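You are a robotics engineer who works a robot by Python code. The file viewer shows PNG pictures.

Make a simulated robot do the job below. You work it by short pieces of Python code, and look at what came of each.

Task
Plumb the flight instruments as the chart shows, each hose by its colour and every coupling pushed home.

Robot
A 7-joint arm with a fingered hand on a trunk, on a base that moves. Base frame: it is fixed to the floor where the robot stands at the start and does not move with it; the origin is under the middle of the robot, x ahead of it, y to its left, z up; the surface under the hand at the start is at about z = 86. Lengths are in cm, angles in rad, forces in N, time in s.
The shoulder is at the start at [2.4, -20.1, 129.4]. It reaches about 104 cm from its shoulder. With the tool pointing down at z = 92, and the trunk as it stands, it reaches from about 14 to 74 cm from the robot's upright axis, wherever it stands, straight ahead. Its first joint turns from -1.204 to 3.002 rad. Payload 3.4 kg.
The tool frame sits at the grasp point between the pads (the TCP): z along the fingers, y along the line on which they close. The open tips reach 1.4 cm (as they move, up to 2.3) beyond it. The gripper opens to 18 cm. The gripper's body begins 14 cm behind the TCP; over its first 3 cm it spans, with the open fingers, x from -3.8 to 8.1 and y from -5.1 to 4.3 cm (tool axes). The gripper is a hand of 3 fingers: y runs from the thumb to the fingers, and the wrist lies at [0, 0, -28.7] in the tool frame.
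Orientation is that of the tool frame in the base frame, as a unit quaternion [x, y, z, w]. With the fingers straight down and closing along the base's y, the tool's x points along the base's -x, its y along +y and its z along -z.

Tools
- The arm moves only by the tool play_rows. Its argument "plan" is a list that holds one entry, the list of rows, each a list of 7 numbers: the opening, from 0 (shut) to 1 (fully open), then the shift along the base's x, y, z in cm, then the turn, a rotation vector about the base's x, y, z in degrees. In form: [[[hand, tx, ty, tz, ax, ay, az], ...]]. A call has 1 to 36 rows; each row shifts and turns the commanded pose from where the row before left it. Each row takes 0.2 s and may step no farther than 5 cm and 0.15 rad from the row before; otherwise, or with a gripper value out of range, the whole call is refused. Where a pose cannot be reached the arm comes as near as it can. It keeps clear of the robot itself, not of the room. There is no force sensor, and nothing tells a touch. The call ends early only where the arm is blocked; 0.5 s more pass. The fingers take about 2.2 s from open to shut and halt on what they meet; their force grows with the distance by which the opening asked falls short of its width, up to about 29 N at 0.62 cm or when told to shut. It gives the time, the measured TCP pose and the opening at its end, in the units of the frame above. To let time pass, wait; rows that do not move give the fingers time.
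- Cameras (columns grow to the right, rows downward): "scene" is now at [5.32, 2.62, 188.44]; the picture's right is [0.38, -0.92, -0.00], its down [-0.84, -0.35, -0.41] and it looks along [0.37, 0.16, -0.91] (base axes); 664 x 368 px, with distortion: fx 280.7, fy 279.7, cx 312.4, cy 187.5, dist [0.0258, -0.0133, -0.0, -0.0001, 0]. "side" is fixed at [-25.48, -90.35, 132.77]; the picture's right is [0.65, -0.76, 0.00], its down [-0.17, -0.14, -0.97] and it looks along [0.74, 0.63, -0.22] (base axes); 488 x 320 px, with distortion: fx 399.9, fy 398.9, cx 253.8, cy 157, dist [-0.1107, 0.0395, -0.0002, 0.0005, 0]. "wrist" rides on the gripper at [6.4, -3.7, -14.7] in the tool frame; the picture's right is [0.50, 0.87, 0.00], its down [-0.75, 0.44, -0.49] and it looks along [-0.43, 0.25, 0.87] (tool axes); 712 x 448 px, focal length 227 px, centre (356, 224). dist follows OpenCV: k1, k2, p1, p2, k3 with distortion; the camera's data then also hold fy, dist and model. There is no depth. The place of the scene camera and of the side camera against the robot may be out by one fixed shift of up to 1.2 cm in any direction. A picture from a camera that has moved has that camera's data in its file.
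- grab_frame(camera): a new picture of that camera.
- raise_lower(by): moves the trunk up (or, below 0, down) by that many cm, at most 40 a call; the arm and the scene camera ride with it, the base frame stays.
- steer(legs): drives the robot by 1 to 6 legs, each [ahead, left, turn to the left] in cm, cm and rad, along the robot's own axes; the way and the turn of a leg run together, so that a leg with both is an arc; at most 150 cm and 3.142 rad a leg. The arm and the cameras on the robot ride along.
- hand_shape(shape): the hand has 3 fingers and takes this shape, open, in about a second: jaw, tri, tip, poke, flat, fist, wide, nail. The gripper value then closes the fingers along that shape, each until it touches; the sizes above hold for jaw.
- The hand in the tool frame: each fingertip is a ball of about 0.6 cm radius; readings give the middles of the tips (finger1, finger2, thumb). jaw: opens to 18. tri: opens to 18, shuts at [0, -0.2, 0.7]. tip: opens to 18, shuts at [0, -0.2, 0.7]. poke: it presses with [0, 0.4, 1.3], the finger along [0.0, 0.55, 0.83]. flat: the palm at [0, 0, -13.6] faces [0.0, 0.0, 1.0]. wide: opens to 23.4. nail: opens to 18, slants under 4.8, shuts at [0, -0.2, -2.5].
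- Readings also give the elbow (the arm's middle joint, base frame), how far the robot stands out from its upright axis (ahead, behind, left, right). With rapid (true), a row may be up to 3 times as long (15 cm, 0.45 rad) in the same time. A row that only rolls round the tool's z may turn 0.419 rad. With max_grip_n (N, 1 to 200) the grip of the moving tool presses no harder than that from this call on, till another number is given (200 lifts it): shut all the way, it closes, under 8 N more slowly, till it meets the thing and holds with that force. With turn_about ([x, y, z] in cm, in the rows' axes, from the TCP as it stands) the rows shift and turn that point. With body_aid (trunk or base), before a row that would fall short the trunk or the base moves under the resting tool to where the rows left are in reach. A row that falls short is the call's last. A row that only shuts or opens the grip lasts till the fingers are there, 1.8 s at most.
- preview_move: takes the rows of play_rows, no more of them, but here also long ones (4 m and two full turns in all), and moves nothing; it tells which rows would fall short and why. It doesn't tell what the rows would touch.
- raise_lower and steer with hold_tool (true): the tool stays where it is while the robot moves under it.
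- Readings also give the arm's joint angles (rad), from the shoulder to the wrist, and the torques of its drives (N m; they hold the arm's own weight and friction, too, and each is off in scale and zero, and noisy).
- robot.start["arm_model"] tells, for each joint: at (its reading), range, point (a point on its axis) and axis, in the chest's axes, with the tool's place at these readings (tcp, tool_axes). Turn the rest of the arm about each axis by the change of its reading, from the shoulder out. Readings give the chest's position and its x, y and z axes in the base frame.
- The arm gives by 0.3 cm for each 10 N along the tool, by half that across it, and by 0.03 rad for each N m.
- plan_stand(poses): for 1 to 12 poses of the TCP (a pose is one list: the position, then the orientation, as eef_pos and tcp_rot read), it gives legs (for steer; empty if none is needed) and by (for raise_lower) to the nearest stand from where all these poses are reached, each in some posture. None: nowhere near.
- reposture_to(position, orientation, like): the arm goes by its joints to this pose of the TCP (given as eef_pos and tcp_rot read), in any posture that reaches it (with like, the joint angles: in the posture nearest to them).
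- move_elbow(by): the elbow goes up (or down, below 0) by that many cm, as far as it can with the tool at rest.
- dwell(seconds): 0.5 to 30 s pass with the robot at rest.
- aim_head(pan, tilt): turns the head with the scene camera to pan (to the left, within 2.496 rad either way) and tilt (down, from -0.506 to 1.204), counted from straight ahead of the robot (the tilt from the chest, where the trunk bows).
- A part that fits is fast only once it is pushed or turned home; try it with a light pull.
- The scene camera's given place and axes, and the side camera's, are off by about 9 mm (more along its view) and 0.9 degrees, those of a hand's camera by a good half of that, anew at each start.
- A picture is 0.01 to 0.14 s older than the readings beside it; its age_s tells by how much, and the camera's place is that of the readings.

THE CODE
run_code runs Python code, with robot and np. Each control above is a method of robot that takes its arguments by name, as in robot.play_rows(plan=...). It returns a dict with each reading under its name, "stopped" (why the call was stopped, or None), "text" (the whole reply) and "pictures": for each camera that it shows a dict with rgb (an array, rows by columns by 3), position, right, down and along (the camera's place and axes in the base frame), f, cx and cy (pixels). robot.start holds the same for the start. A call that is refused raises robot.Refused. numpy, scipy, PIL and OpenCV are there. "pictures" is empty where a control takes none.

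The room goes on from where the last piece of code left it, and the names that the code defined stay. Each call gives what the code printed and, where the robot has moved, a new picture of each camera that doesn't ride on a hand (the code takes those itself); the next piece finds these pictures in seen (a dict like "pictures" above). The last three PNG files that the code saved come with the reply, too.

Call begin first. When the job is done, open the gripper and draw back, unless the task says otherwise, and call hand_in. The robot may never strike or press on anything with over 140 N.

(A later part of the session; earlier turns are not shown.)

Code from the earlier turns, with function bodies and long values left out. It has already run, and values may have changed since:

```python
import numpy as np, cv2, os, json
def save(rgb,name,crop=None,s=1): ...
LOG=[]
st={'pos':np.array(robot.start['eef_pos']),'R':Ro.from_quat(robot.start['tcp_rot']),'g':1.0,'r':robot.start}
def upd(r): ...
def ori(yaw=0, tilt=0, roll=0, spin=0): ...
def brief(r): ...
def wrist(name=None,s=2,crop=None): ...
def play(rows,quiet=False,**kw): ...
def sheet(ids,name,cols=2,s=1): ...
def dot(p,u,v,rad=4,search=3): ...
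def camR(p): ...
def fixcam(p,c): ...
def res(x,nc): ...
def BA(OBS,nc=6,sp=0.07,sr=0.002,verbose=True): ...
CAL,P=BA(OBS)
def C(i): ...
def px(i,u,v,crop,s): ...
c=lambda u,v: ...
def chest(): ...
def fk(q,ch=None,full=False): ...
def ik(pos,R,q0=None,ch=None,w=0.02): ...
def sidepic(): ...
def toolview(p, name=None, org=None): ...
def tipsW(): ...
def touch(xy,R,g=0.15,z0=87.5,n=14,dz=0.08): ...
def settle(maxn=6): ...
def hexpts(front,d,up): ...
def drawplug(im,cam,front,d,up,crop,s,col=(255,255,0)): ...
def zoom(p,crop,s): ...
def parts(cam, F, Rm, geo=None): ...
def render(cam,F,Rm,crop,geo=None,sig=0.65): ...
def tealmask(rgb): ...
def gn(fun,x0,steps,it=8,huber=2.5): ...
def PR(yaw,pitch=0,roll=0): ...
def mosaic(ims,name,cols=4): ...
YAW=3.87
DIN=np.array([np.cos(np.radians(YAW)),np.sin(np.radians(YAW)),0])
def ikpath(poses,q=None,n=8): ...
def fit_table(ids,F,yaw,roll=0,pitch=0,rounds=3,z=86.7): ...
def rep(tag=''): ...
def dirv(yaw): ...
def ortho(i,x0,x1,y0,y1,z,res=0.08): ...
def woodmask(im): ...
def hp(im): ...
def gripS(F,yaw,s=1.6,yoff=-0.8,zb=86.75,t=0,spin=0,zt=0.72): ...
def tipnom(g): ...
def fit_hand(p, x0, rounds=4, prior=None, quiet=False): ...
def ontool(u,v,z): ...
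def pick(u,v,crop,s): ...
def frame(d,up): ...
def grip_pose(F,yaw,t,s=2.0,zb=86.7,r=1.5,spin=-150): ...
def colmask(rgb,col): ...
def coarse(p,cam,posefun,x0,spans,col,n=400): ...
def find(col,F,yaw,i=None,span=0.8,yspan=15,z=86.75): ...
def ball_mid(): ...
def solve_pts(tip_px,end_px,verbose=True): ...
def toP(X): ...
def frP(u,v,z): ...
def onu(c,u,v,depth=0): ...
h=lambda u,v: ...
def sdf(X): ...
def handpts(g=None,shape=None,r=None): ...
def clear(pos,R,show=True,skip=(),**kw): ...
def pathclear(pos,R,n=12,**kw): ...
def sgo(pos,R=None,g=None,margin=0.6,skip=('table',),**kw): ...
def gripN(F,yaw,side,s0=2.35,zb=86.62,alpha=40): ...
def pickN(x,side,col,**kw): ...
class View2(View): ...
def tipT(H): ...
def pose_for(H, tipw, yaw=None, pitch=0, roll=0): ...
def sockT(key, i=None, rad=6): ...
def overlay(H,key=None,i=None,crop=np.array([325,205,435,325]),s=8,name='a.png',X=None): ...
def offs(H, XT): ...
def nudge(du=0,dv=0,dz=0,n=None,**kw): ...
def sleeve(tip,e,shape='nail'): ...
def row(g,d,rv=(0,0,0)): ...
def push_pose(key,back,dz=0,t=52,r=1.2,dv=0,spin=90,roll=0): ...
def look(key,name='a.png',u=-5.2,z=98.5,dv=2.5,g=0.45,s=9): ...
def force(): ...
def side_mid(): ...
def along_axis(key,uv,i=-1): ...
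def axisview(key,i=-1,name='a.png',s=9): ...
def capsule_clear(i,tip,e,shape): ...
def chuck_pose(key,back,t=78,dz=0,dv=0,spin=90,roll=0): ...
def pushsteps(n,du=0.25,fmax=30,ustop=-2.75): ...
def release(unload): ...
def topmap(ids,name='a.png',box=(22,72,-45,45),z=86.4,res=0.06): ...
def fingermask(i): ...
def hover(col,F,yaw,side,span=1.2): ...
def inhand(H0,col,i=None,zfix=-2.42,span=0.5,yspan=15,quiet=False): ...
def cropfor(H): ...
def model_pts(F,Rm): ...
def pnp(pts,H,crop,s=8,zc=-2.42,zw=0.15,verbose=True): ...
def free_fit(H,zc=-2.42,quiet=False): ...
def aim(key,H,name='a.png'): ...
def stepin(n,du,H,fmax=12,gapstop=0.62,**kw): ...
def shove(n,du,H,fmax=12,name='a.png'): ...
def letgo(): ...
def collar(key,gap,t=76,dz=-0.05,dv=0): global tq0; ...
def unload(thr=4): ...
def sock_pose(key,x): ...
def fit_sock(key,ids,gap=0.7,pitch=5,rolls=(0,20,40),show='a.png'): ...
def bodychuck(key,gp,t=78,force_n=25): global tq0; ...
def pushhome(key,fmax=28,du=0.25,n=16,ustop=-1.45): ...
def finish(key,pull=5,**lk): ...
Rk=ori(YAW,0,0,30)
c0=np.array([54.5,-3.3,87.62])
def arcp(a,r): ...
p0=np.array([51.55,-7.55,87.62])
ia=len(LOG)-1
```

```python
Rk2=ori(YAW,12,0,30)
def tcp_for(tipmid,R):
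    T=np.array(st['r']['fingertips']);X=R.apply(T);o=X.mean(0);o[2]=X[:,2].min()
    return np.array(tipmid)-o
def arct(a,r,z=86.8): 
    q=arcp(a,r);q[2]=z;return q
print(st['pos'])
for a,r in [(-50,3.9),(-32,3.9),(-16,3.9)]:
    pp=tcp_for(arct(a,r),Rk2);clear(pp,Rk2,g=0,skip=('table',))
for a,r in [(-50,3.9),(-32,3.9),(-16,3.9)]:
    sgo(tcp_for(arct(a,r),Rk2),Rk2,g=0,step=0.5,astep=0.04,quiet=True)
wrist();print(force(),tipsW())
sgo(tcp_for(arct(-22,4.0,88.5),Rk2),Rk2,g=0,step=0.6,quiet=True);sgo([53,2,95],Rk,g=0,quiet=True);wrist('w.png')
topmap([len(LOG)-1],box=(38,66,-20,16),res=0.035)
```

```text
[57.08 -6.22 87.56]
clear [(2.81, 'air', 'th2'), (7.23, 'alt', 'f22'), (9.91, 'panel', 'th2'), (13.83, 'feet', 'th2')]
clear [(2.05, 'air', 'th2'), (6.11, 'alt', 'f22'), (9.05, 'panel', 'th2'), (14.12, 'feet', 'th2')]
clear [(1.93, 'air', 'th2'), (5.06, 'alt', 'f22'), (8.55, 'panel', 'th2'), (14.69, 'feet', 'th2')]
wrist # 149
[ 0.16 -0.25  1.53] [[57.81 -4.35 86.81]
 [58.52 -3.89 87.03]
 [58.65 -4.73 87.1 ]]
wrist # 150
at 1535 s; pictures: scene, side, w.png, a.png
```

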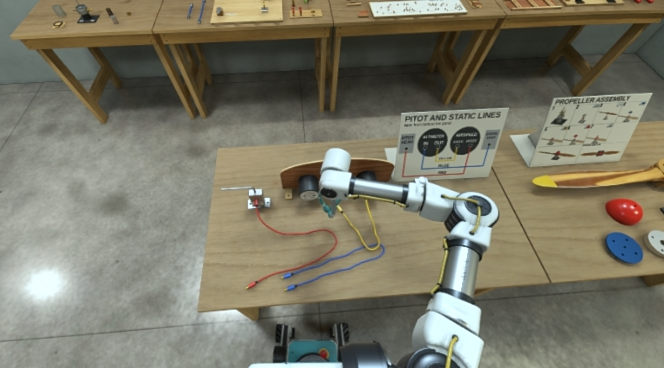

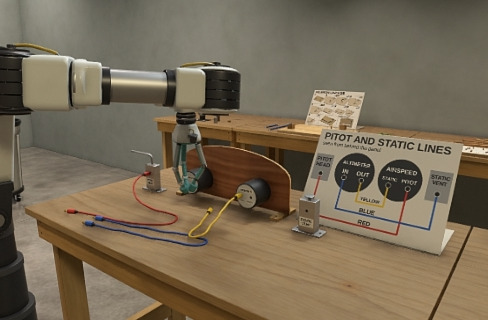

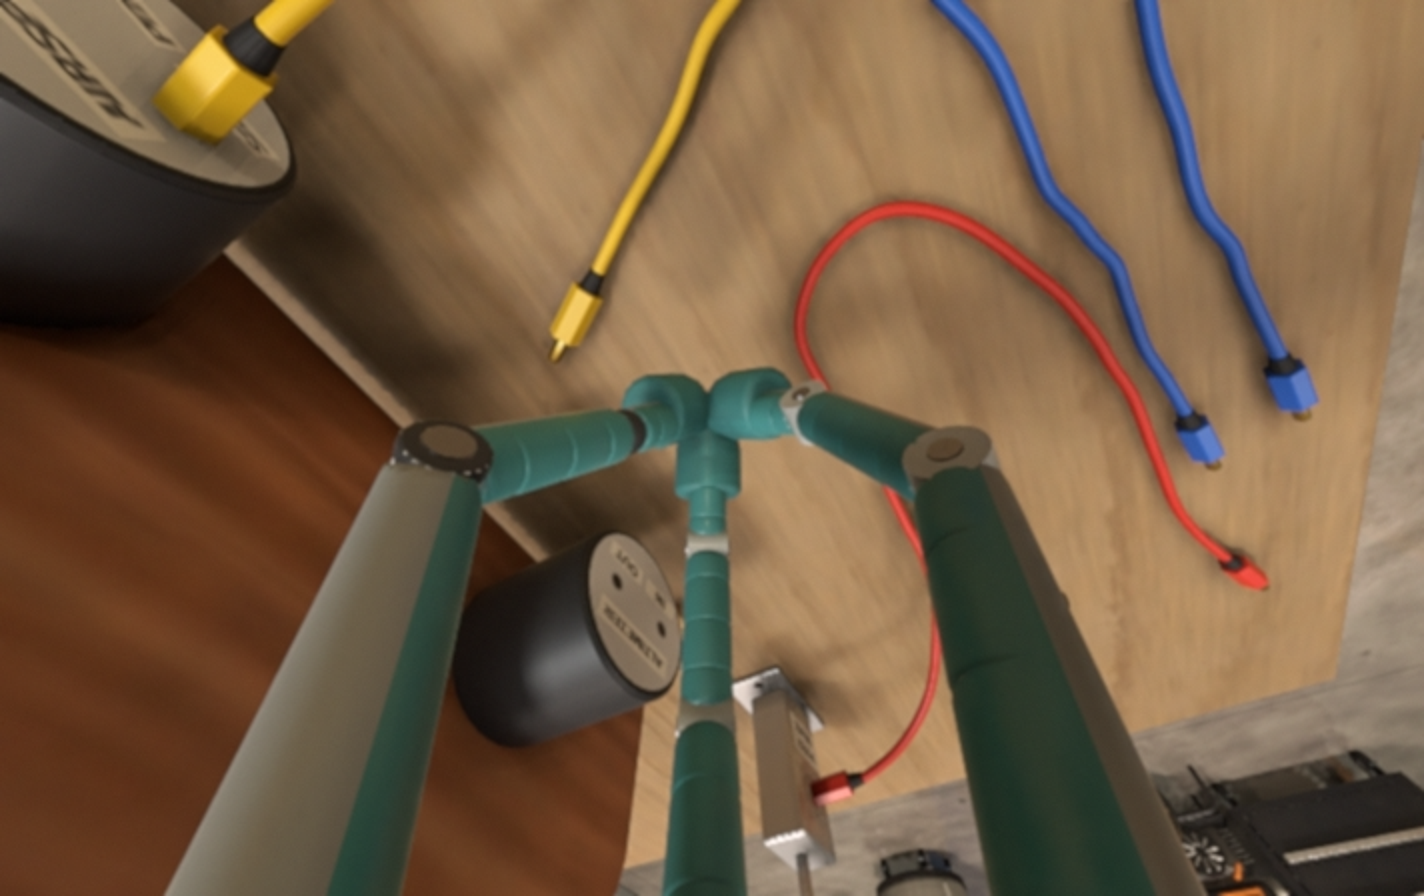

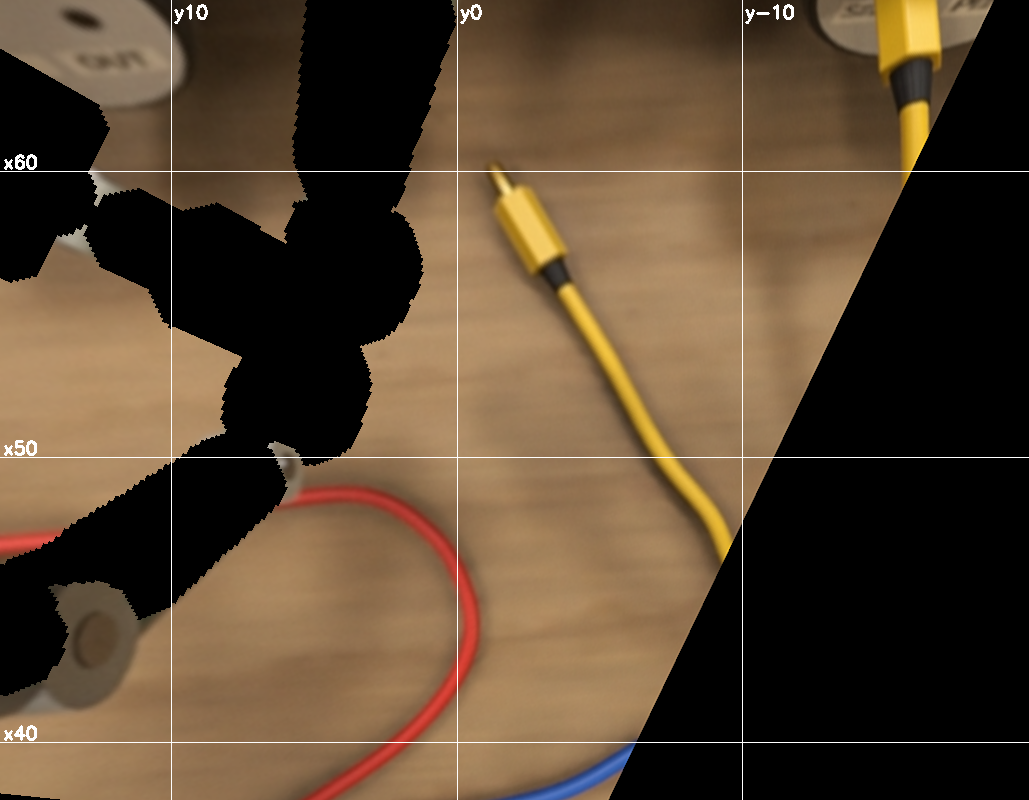

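```python
x,im=find('y',[58.9,-2.0],29);print(x)
sgo([47,0,98],ori(29,0,0,-70),g=0,astep=0.15)
upd(robot.hand_shape(shape='nail'));play([row(0.18,[0,0,0])]*2,max_grip_n=20,quiet=True);settle();rep()
gp,gR=gripN(x[:3],x[3],-1,s0=2.3)
for dz in (0,2.2,5): clear(gp+[0,0,dz],gR,g=0.18,skip=('table',))
ikpath([('pick',gp,gR)]);print(st['r']['elbow'])
```

```text
[58.84 -1.97 86.75 30.42  0.08 -0.6 ] rms 11.896314120849084
[58.84 -1.97 86.75 30.42  0.08 -0.6 ]
t 1539.6 pos [47.01  0.2  97.99] err [ 0.01  0.2  -0.01] [0.   0.   0.25] w 0.0 q [ 1.55  0.7  -1.59  2.14  1.52 -1.55  0.57] settle 2
 w 3.2 tips [ 1.89  1.12 -2.56 -1.87  1.09 -2.44  0.07 -2.21 -2.57] z [100.55 100.43 100.56] pos [47.01  0.21 97.99] tq [19.77 -1.3  11.36  0.19 -0.75 -0.04  0.03]
clear [(2.37, 'panel', 'f22'), (4.08, 'air', 'f22'), (6.03, 'alt', 'f12'), (15.31, 'feet', 'f12')]
clear [(2.37, 'panel', 'f22'), (4.32, 'air', 'f22'), (6.16, 'alt', 'f11'), (16.21, 'feet', 'f12')]
clear [(2.37, 'panel', 'f22'), (5.1, 'air', 'f21'), (6.41, 'alt', 'f11'), (17.67, 'feet', 'f12')]
pick [ 1.37  0.59 -1.7   1.68  1.36 -1.35  0.24] err 0.0 elbow [ 33.14 -30.11 121.47] wrist [ 56.99  -3.36 112.87]
[31.73, -33.26, 127.95]
at 1544 s; pictures: scene, side
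```

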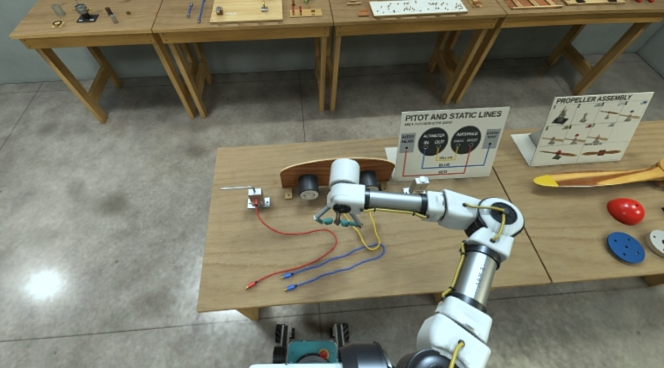

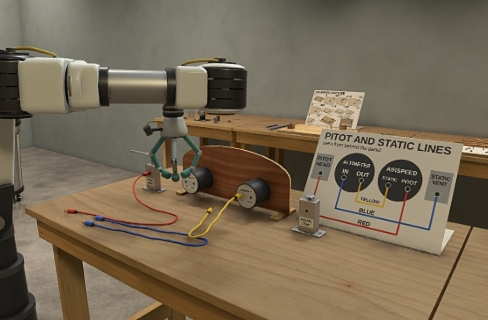

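```python
x=hover('y',[58.84,-1.97],30.4,-1);print(x);save(LOG[-1]['rgb'],'w.png',s=2)
```

```text
t 1548.8 pos [56.88 -3.52 86.36] err [-0.06 -0.15  0.02] [ 0.25  0.03 -0.39] w 3.2 q [ 1.4   0.62 -1.69  1.74  1.38 -1.38  0.26] settle 2
wrist # 151
[58.9  -1.83 86.76 30.84  0.91 -1.67] rms 14.242795738740892
[58.9  -1.83 86.76 30.84  0.91 -1.67]
at 1549 s; pictures: scene, side, b.png, w.png
```

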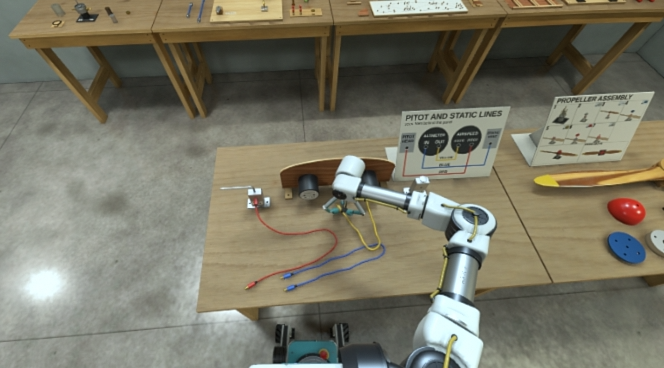

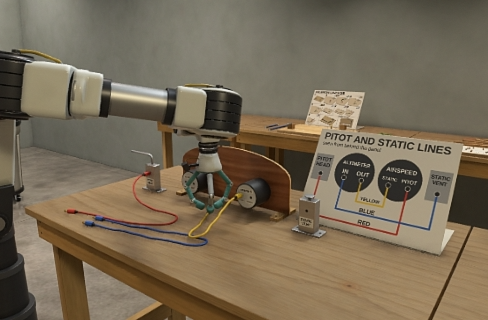

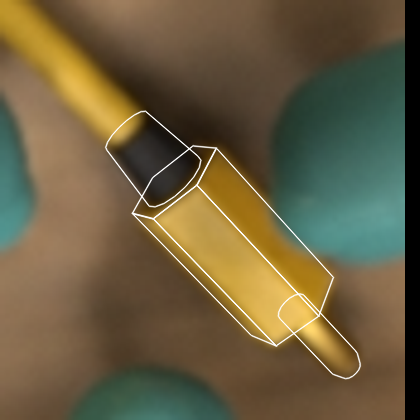

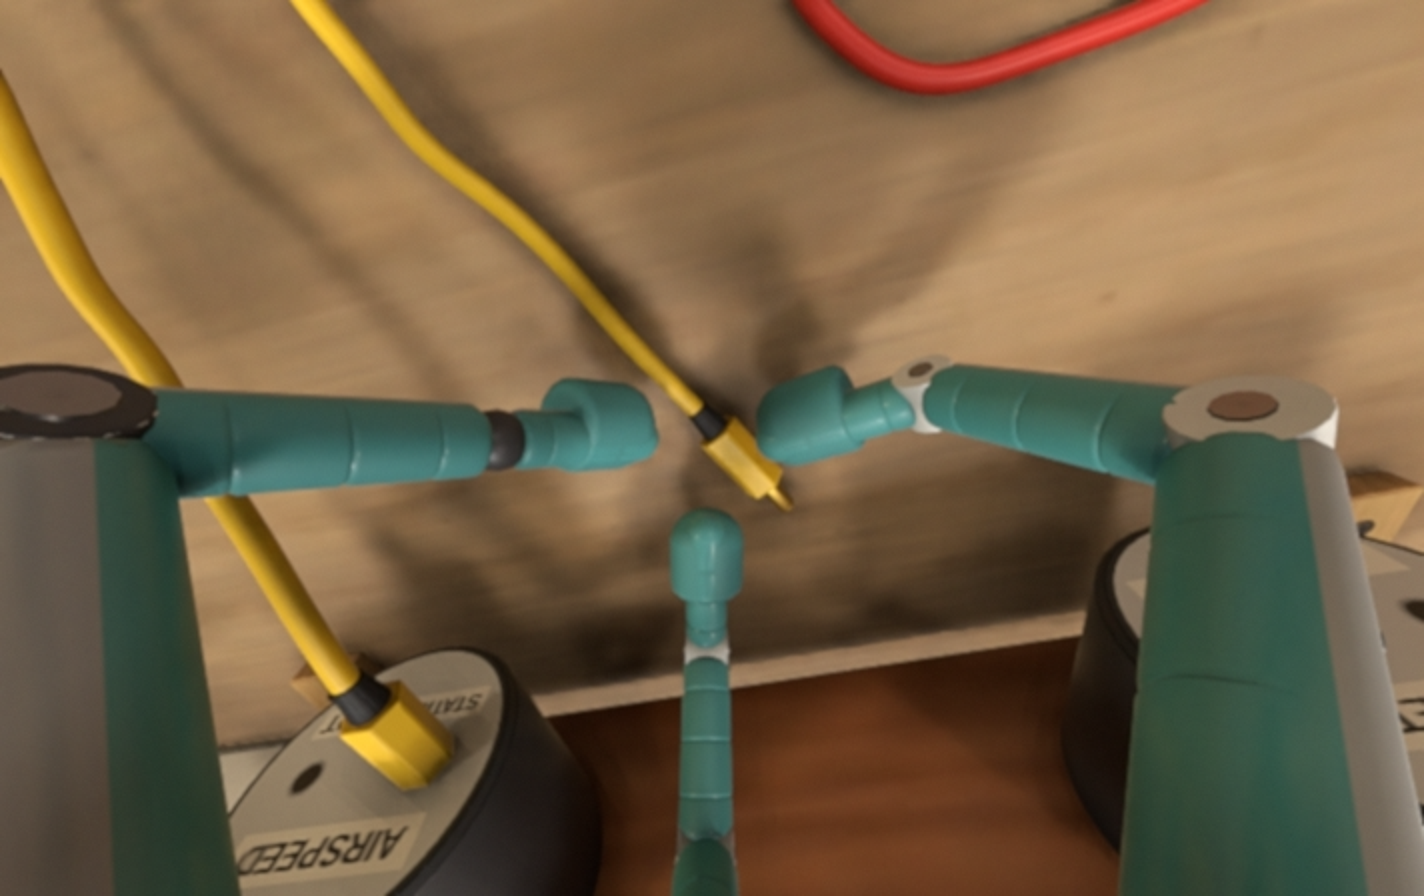

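```python
H0=pickN(x,-1,'y',s0=2.3);Hh,im=inhand(H0,'y');save(im,'b.png')
```

```text
down w 3.23 tips [ 1.89  1.12 -2.56 -1.87  1.09 -2.44 -0.01 -2.32 -2.47] z [86.85 86.75 86.77] pos [57.06 -3.21 84.3 ] tq [20.47  0.49  8.87  1.07 -0.76 -0.23 -0.13]
wrist # 152
shut w 1.59 tips [ 1.29  0.72 -2.52 -1.25  0.57 -2.49 -0.07 -1.28 -2.59] z [86.7  86.69 86.78] pos [57.05 -3.28 84.19] tq [21.57  0.08  9.88  1.61 -0.71 -0.21  0.01]
wrist # 153
lift w 1.59 tips [ 1.29  0.72 -2.52 -1.25  0.57 -2.49 -0.07 -1.28 -2.59] z [89.44 89.43 89.52] pos [56.93 -3.2  86.93] tq [22.18 -0.29 10.62  1.74 -0.89 -0.25  0.08]
wrist # 154
F [-0.72  2.21 -2.42] d [-0.41  0.91  0.  ] roll 0.2 tip [-1.34  3.58 -2.42] tips in plug frame [-2.18  1.23  0.1  -1.28 -1.15  0.07 -3.45 -0.83  0.17]
at 1565 s; pictures: scene, side, a.png, b.png
```

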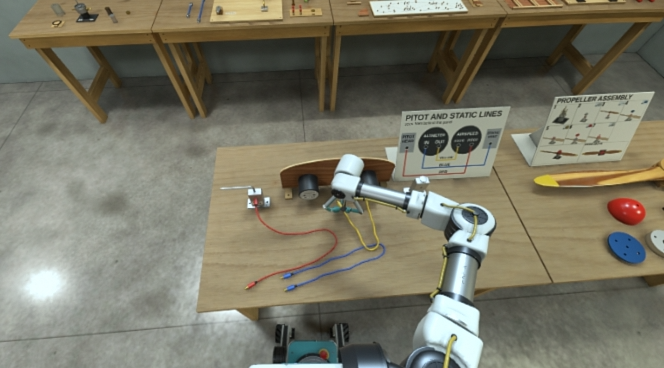

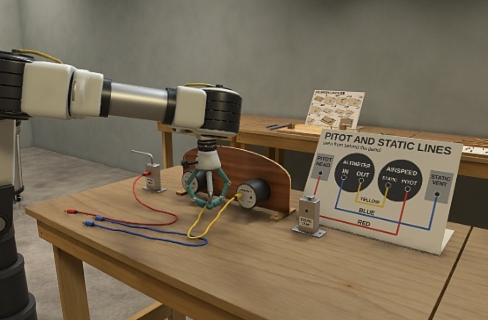

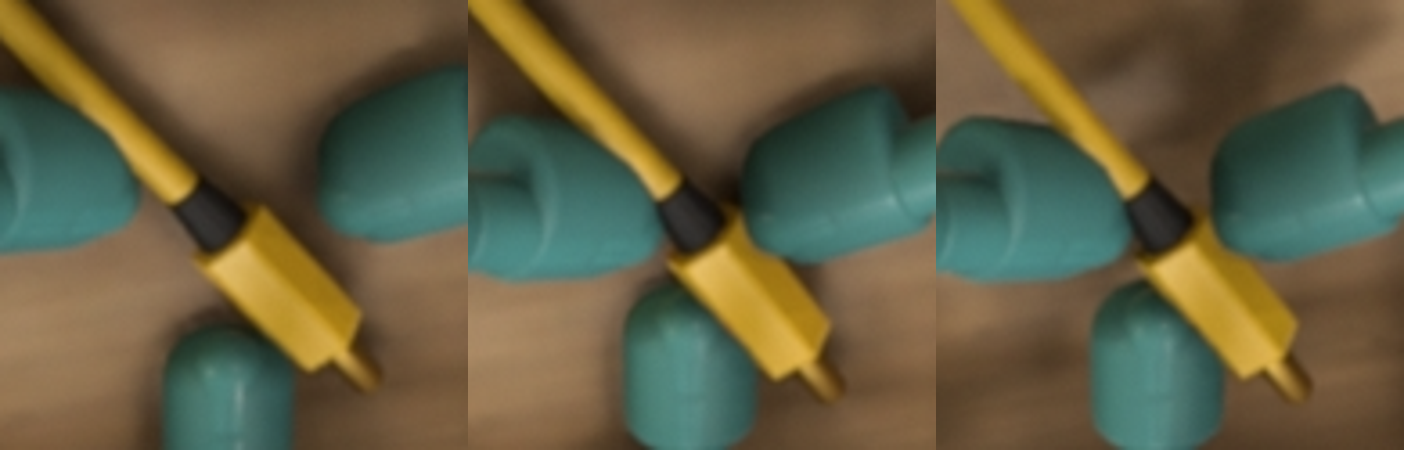

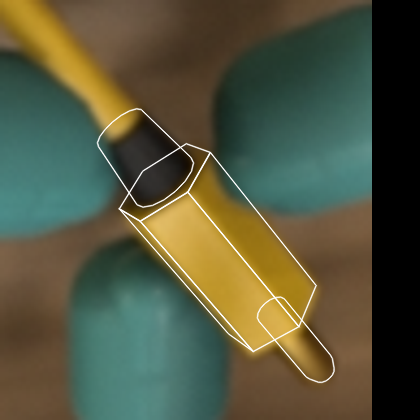

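```python
key='AO'
for roll in (15,22,28,35):
    pp,RR=pose_for(Hh,P[key]+0.9*DIN,roll=roll);print(roll,end=' ');clear(pp,RR,g=0.0,skip=('table',))
sgo(st['pos']+[-1.5,0,3.5],step=1.0,quiet=True)
pp,RR=pose_for(Hh,P[key]-6*DIN,roll=25);ikpath([('pre',pp,RR)])
sgo(pp,RR,step=1.2,astep=0.06);wrist('w.png');rep()
H1=free_fit(Hh);print('pitch in hand',np.degrees(-H1[1][2,0]).round(1));overlay(H1,key,crop=cropfor(H1),name='a.png')
```

```text
15 clear [(0.18, 'alt', 'f20'), (2.76, 'panel', 'f22'), (11.19, 'feet', 'f10'), (11.56, 'air', 'f22')]
22 clear [(0.23, 'alt', 'f20'), (2.76, 'panel', 'f22'), (10.81, 'air', 'f22'), (11.22, 'feet', 'f10')]
28 clear [(0.26, 'alt', 'f20'), (2.76, 'panel', 'f22'), (10.25, 'air', 'f22'), (11.25, 'feet', 'f10')]
35 clear [(0.29, 'alt', 'f20'), (2.76, 'panel', 'f22'), (9.18, 'air', 'palm'), (11.29, 'feet', 'f10')]
pre [ 1.29  0.71 -1.51  1.93  1.5  -1.13  0.68] err 0.0 elbow [ 30.4  -33.82 120.47] wrist [ 51.72  -3.96 116.8 ]
t 1575.1 pos [50.85  7.99 90.92] err [-0.05 -0.16  0.15] [ 0.41 -0.1   0.07] w 1.59 q [ 1.29  0.72 -1.51  1.96  1.5  -1.13  0.69] settle 3
wrist # 155
 w 1.59 tips [ 1.29  0.72 -2.52 -1.25  0.57 -2.49 -0.07 -1.28 -2.59] z [93.83 92.78 93.01] pos [50.85  7.99 90.92] tq [19.76  0.74 11.17  2.63 -0.48  0.16 -0.1 ]
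F [-0.68  2.25 -2.48] d [-0.38  0.92 -0.04] up [ 0.01 -0.04 -1.  ] tip [-1.2   3.53 -2.54] rms 15.9
pitch in hand 2.5
at 1575 s; pictures: scene, side, w.png, a.png
```

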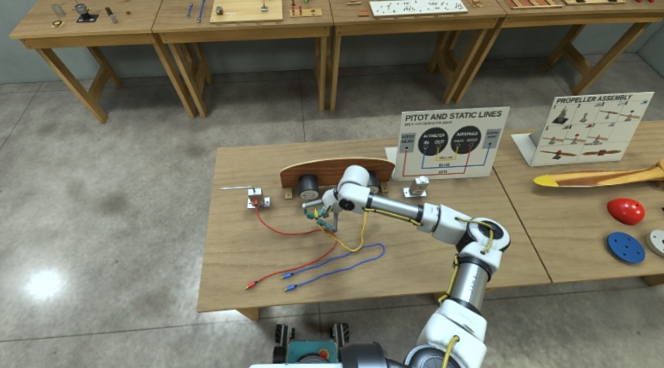

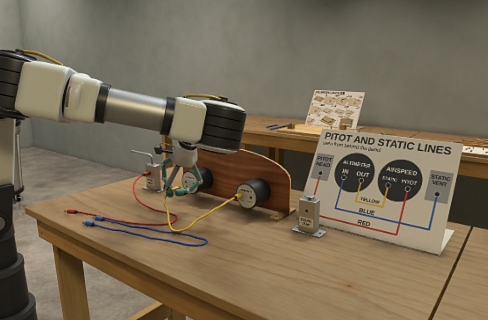

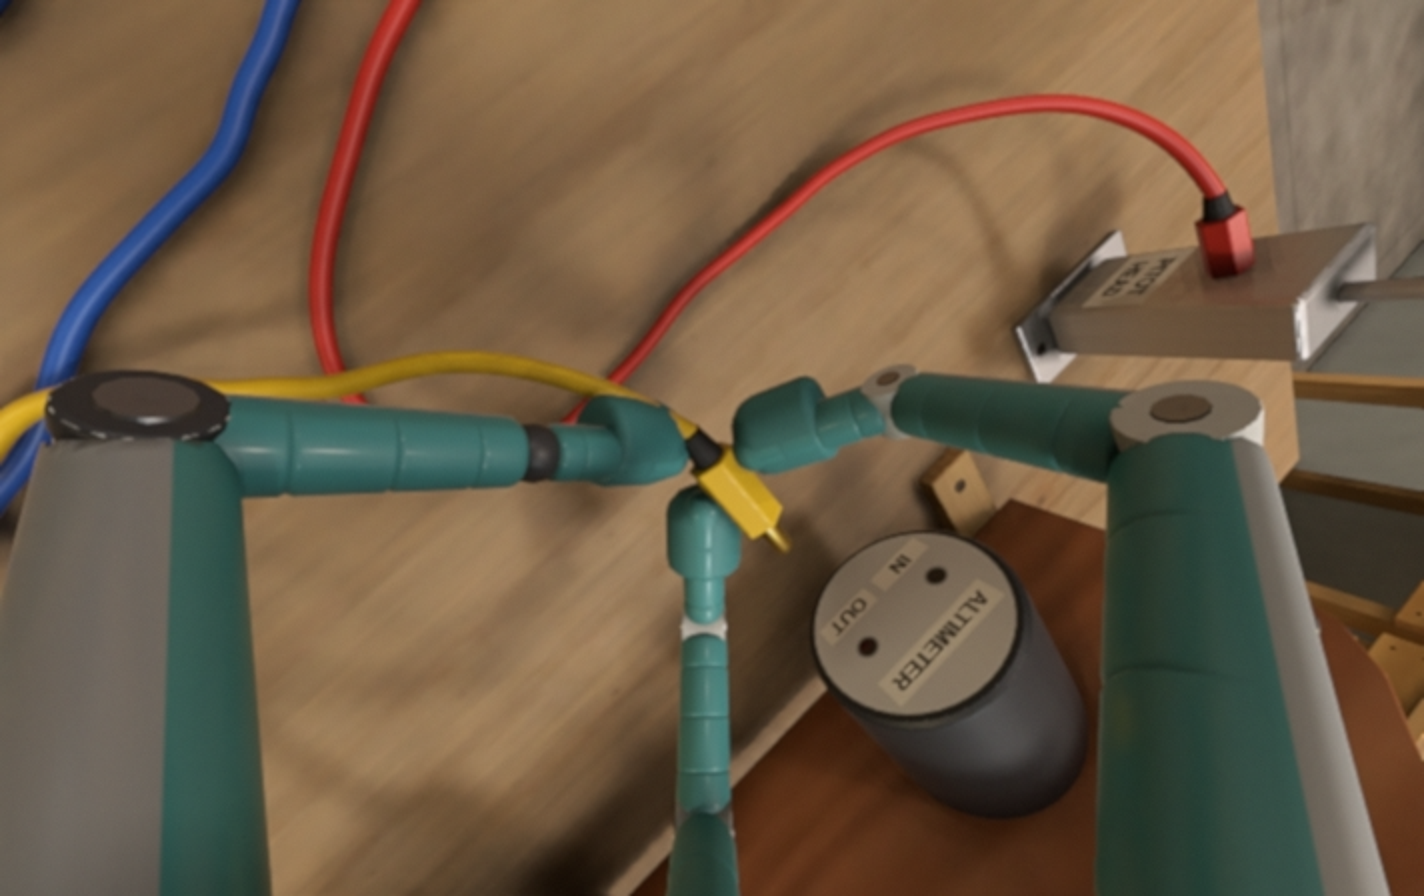

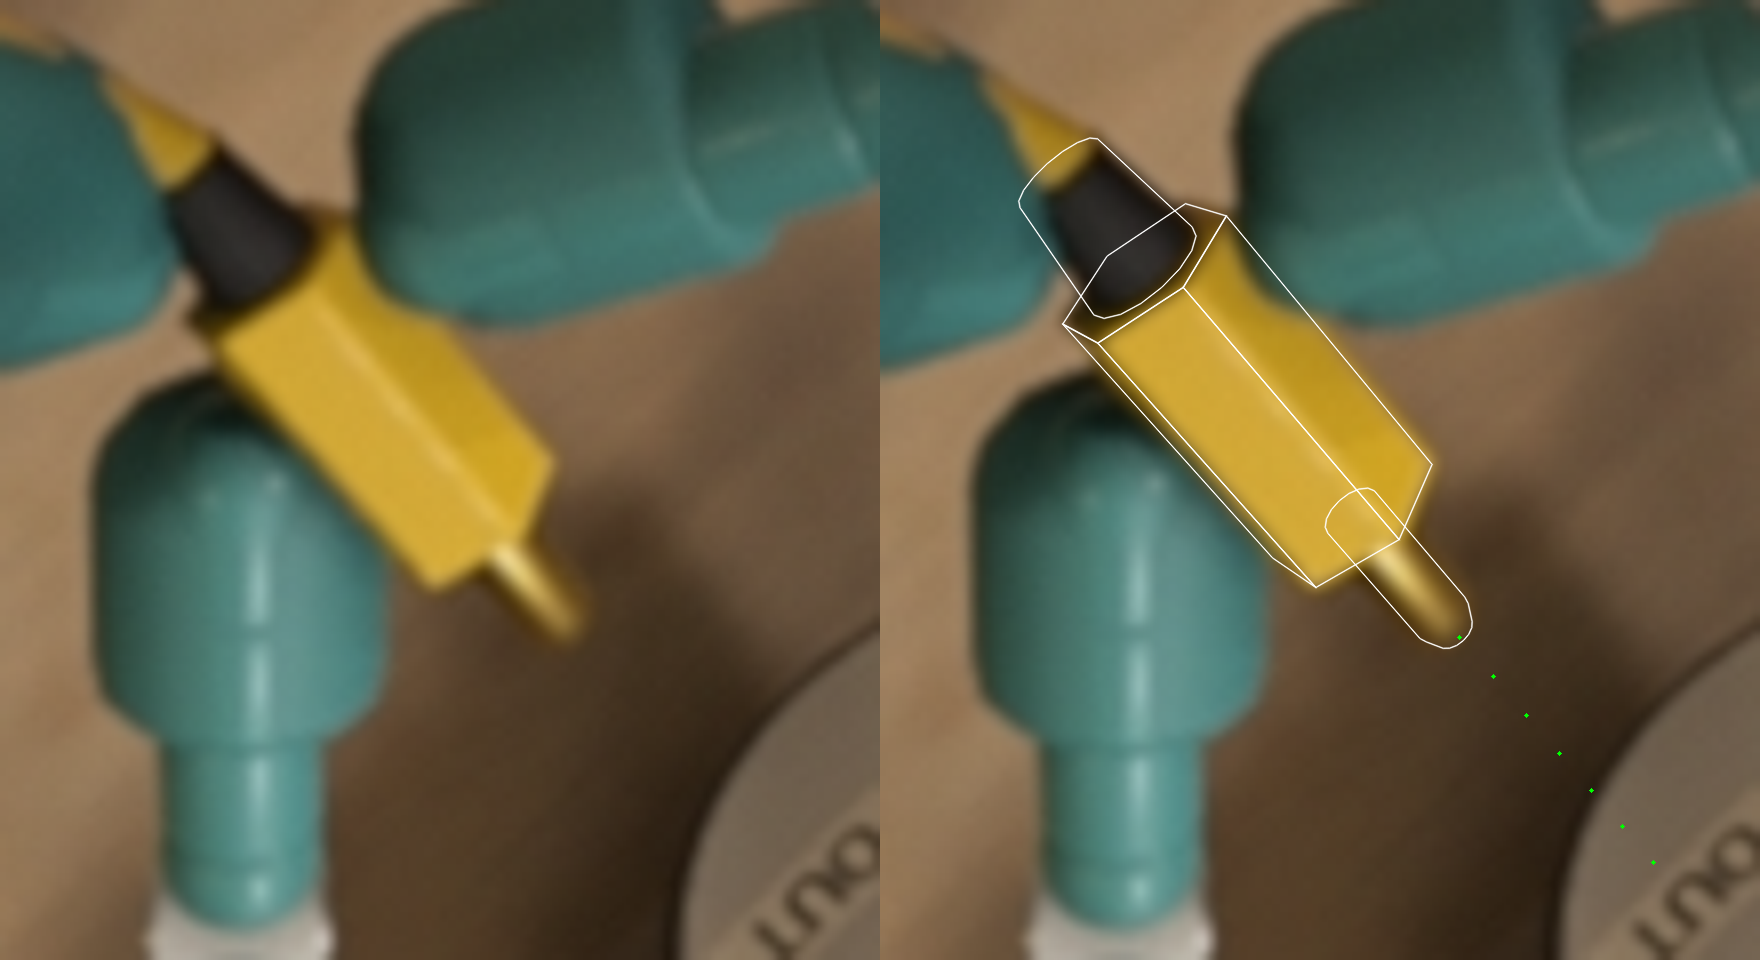

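```python
play([row(0.0,[0,0,0])]*2,quiet=True,max_grip_n=8);settle();wrist();H1=free_fit(H1)
pp,RR=pose_for(H1,P[key]-1.3*DIN,pitch=1,roll=25);sgo(pp,RR,step=0.8,astep=0.04,fix=1,margin=0.3)
Hh,o=aim(key,H1)
```

```text
wrist # 156
F [-0.62  2.3  -2.28] d [-0.39  0.92  0.06] up [-0.1   0.02 -0.99] tip [-1.16  3.57 -2.2 ] rms 12.7
t 1585.6 pos [55.81  8.48 90.81] err [0.08 0.08 0.15] [-0.43 -0.33 -0.03] w 1.32 q [ 1.29  0.67 -1.5   1.85  1.44 -1.1   0.69] settle 5
wrist # 157
F [-0.6   2.28 -2.33] d [-0.4   0.92  0.06] up [-0.07  0.03 -1.  ] tip [-1.15  3.54 -2.26] rms 12.9
dot pred [401.61 281.98] seen [401.69 282.01   0.79]
hole-tip (u,v,z) [ 1.26 -0.07 -0.13] plug dir (v,z) deg [-0.43  1.34]
tips in plug frame [-2.09  1.16 -0.08 -1.78 -1.16  0.33 -3.26 -0.76  0.24] pitch in hand -3.3
at 1586 s; pictures: scene, side, a.png
```

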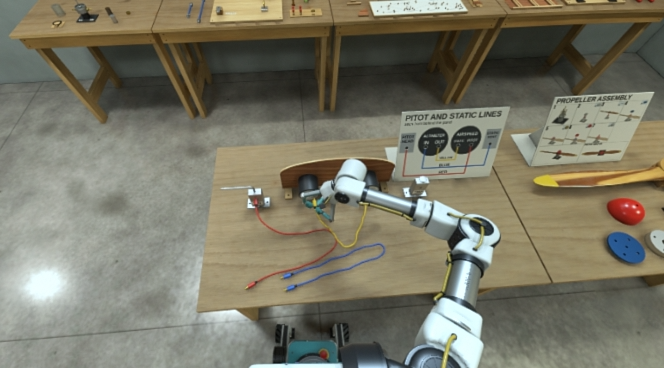

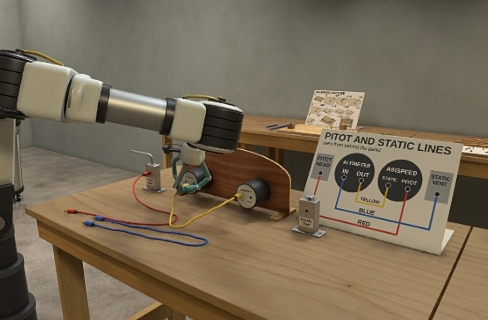

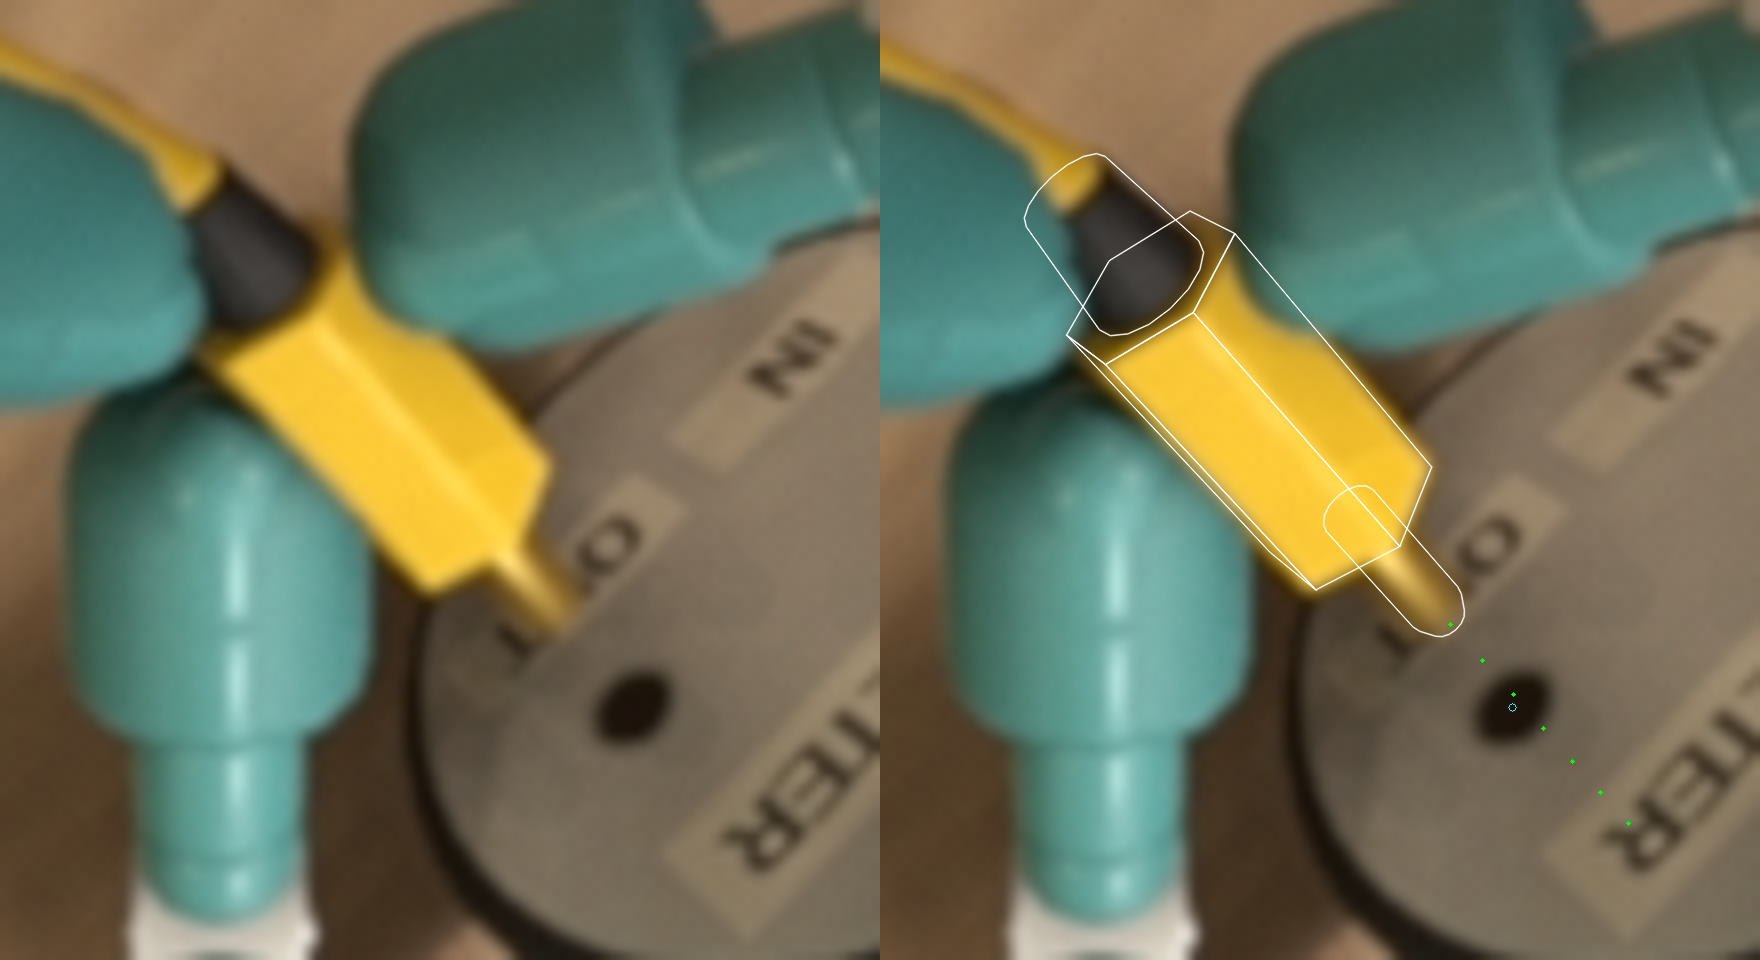

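```python
nudge(o[0]-0.4,o[1],o[2]);Hh,o=aim(key,Hh);rep()
```

```text
wrist # 158
F [-0.62  2.27 -2.35] d [-0.4   0.91  0.06] up [-0.04  0.04 -1.  ] tip [-1.17  3.54 -2.27] rms 12.2
dot pred [392.42 273.21] seen [395.42 274.41   0.8 ]
hole-tip (u,v,z) [ 0.25 -0.02  0.01] plug dir (v,z) deg [-0.91  1.24]
tips in plug frame [-2.11  1.16 -0.06 -1.77 -1.17  0.29 -3.25 -0.77  0.21] pitch in hand -3.2
 w 1.33 tips [ 1.3   0.82 -2.43 -0.98  0.2  -2.71 -0.02 -1.   -2.72] z [93.42 92.73 92.79] pos [56.65  8.52 90.57] tq [21.88  0.04 11.63  2.37 -0.66  0.2   0.01]
at 1591 s; pictures: scene, side, a.png
```

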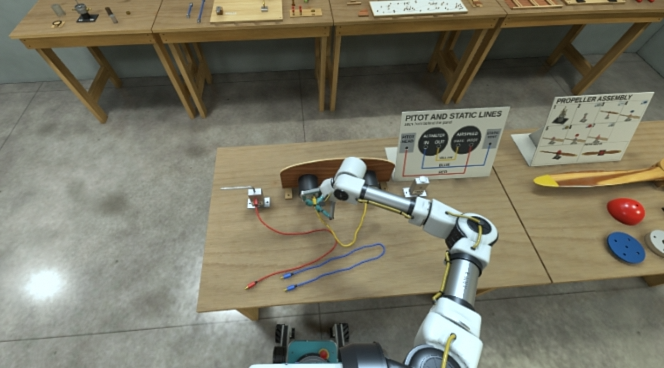

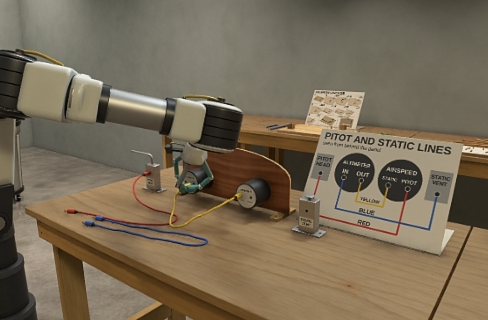

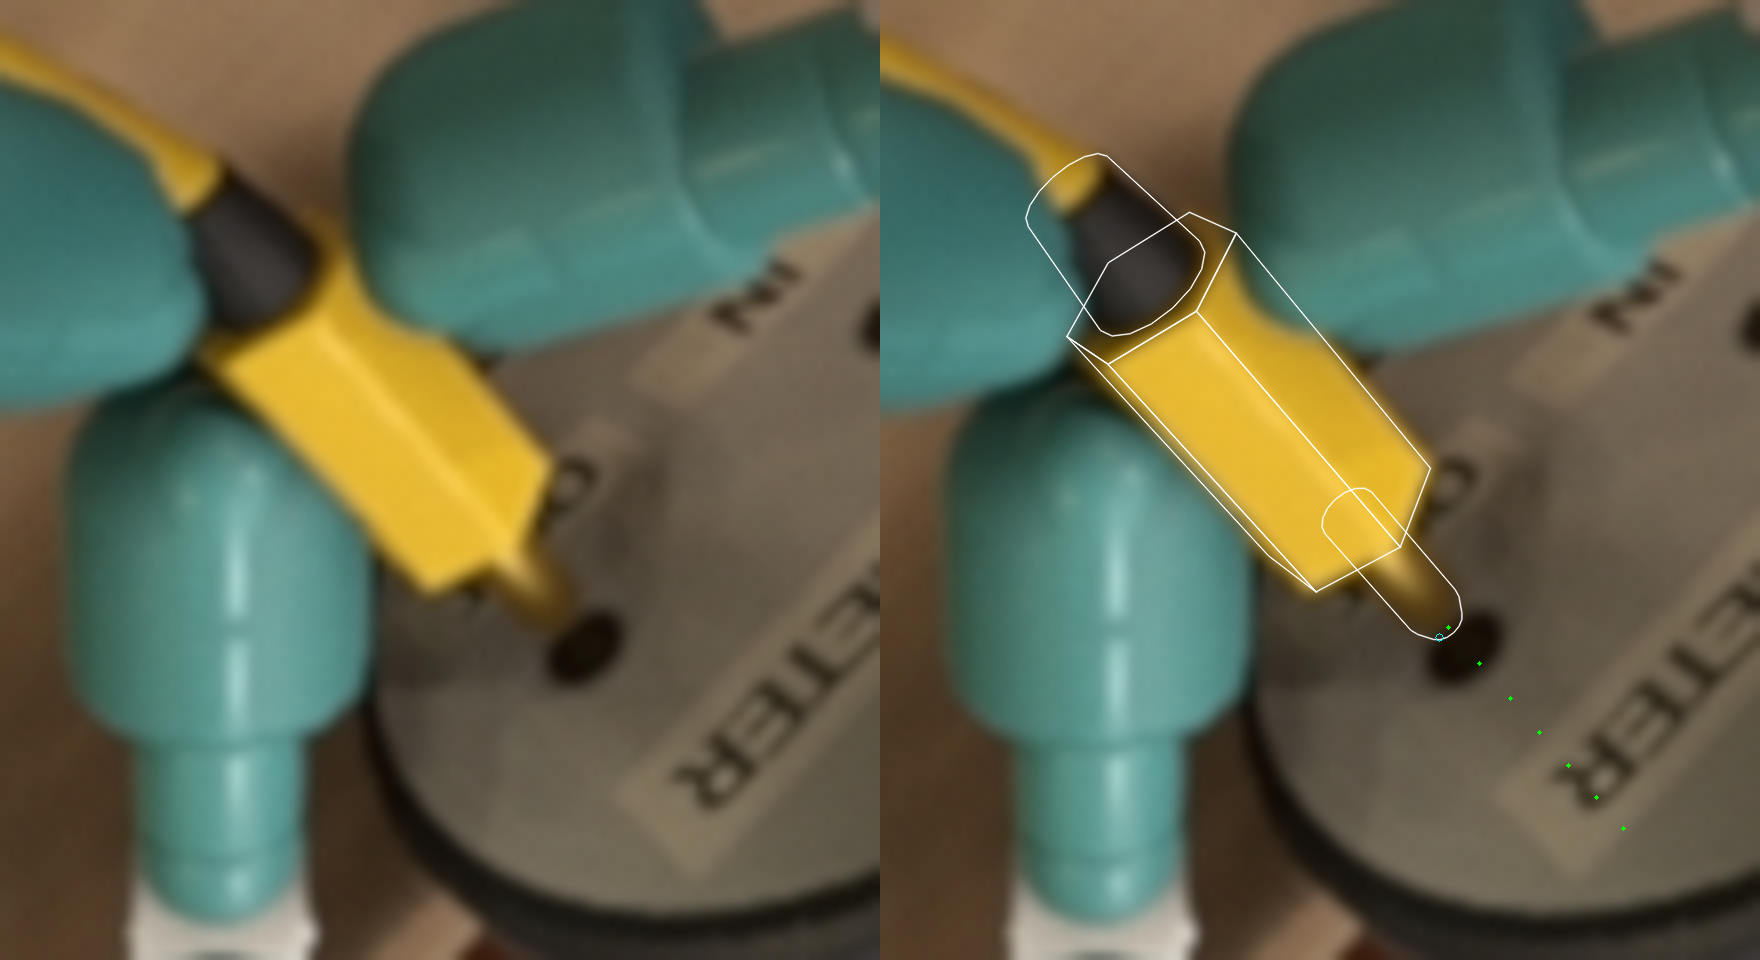

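```python
for k in range(3):
    upd(robot.dwell(seconds=1.3));Hh,o=aim(key,Hh);print(st['pos'],st['R'].as_rotvec(),LOG[-1]['position'])
```

```text
wrist # 159
F [-0.61  2.27 -2.35] d [-0.4   0.91  0.06] up [-0.05  0.04 -1.  ] tip [-1.17  3.53 -2.27] rms 12.2
dot pred [392.42 273.21] seen [395.39 274.36   0.8 ]
hole-tip (u,v,z) [ 0.25 -0.02  0.01] plug dir (v,z) deg [-0.91  1.24]
tips in plug frame [-2.1   1.16 -0.06 -1.77 -1.17  0.29 -3.25 -0.77  0.21] pitch in hand -3.2
[56.65  8.51 90.57] [-1.53 -2.47 -0.59] [ 49.94   6.12 105.4 ]
wrist # 160
F [-0.61  2.27 -2.35] d [-0.4   0.91  0.06] up [-0.05  0.04 -1.  ] tip [-1.17  3.53 -2.27] rms 11.4
dot pred [392.42 273.21] seen [395.38 274.38   0.81]
hole-tip (u,v,z) [ 0.25 -0.02  0.01] plug dir (v,z) deg [-0.91  1.24]
tips in plug frame [-2.1   1.16 -0.06 -1.77 -1.17  0.29 -3.25 -0.77  0.21] pitch in hand -3.2
[56.65  8.52 90.57] [-1.53 -2.47 -0.59] [ 49.94   6.12 105.4 ]
wrist # 161
F [-0.61  2.27 -2.35] d [-0.4   0.91  0.06] up [-0.05  0.04 -1.  ] tip [-1.17  3.53 -2.27] rms 12.2
dot pred [392.42 273.21] seen [395.41 274.38   0.8 ]
hole-tip (u,v,z) [ 0.25 -0.02  0.01] plug dir (v,z) deg [-0.91  1.24]
tips in plug frame [-2.1   1.16 -0.06 -1.77 -1.17  0.29 -3.25 -0.77  0.21] pitch in hand -3.2
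[56.65  8.52 90.57] [-1.53 -2.47 -0.59] [ 49.94   6.12 105.4 ]
at 1595 s; pictures: scene, side, a.png
```

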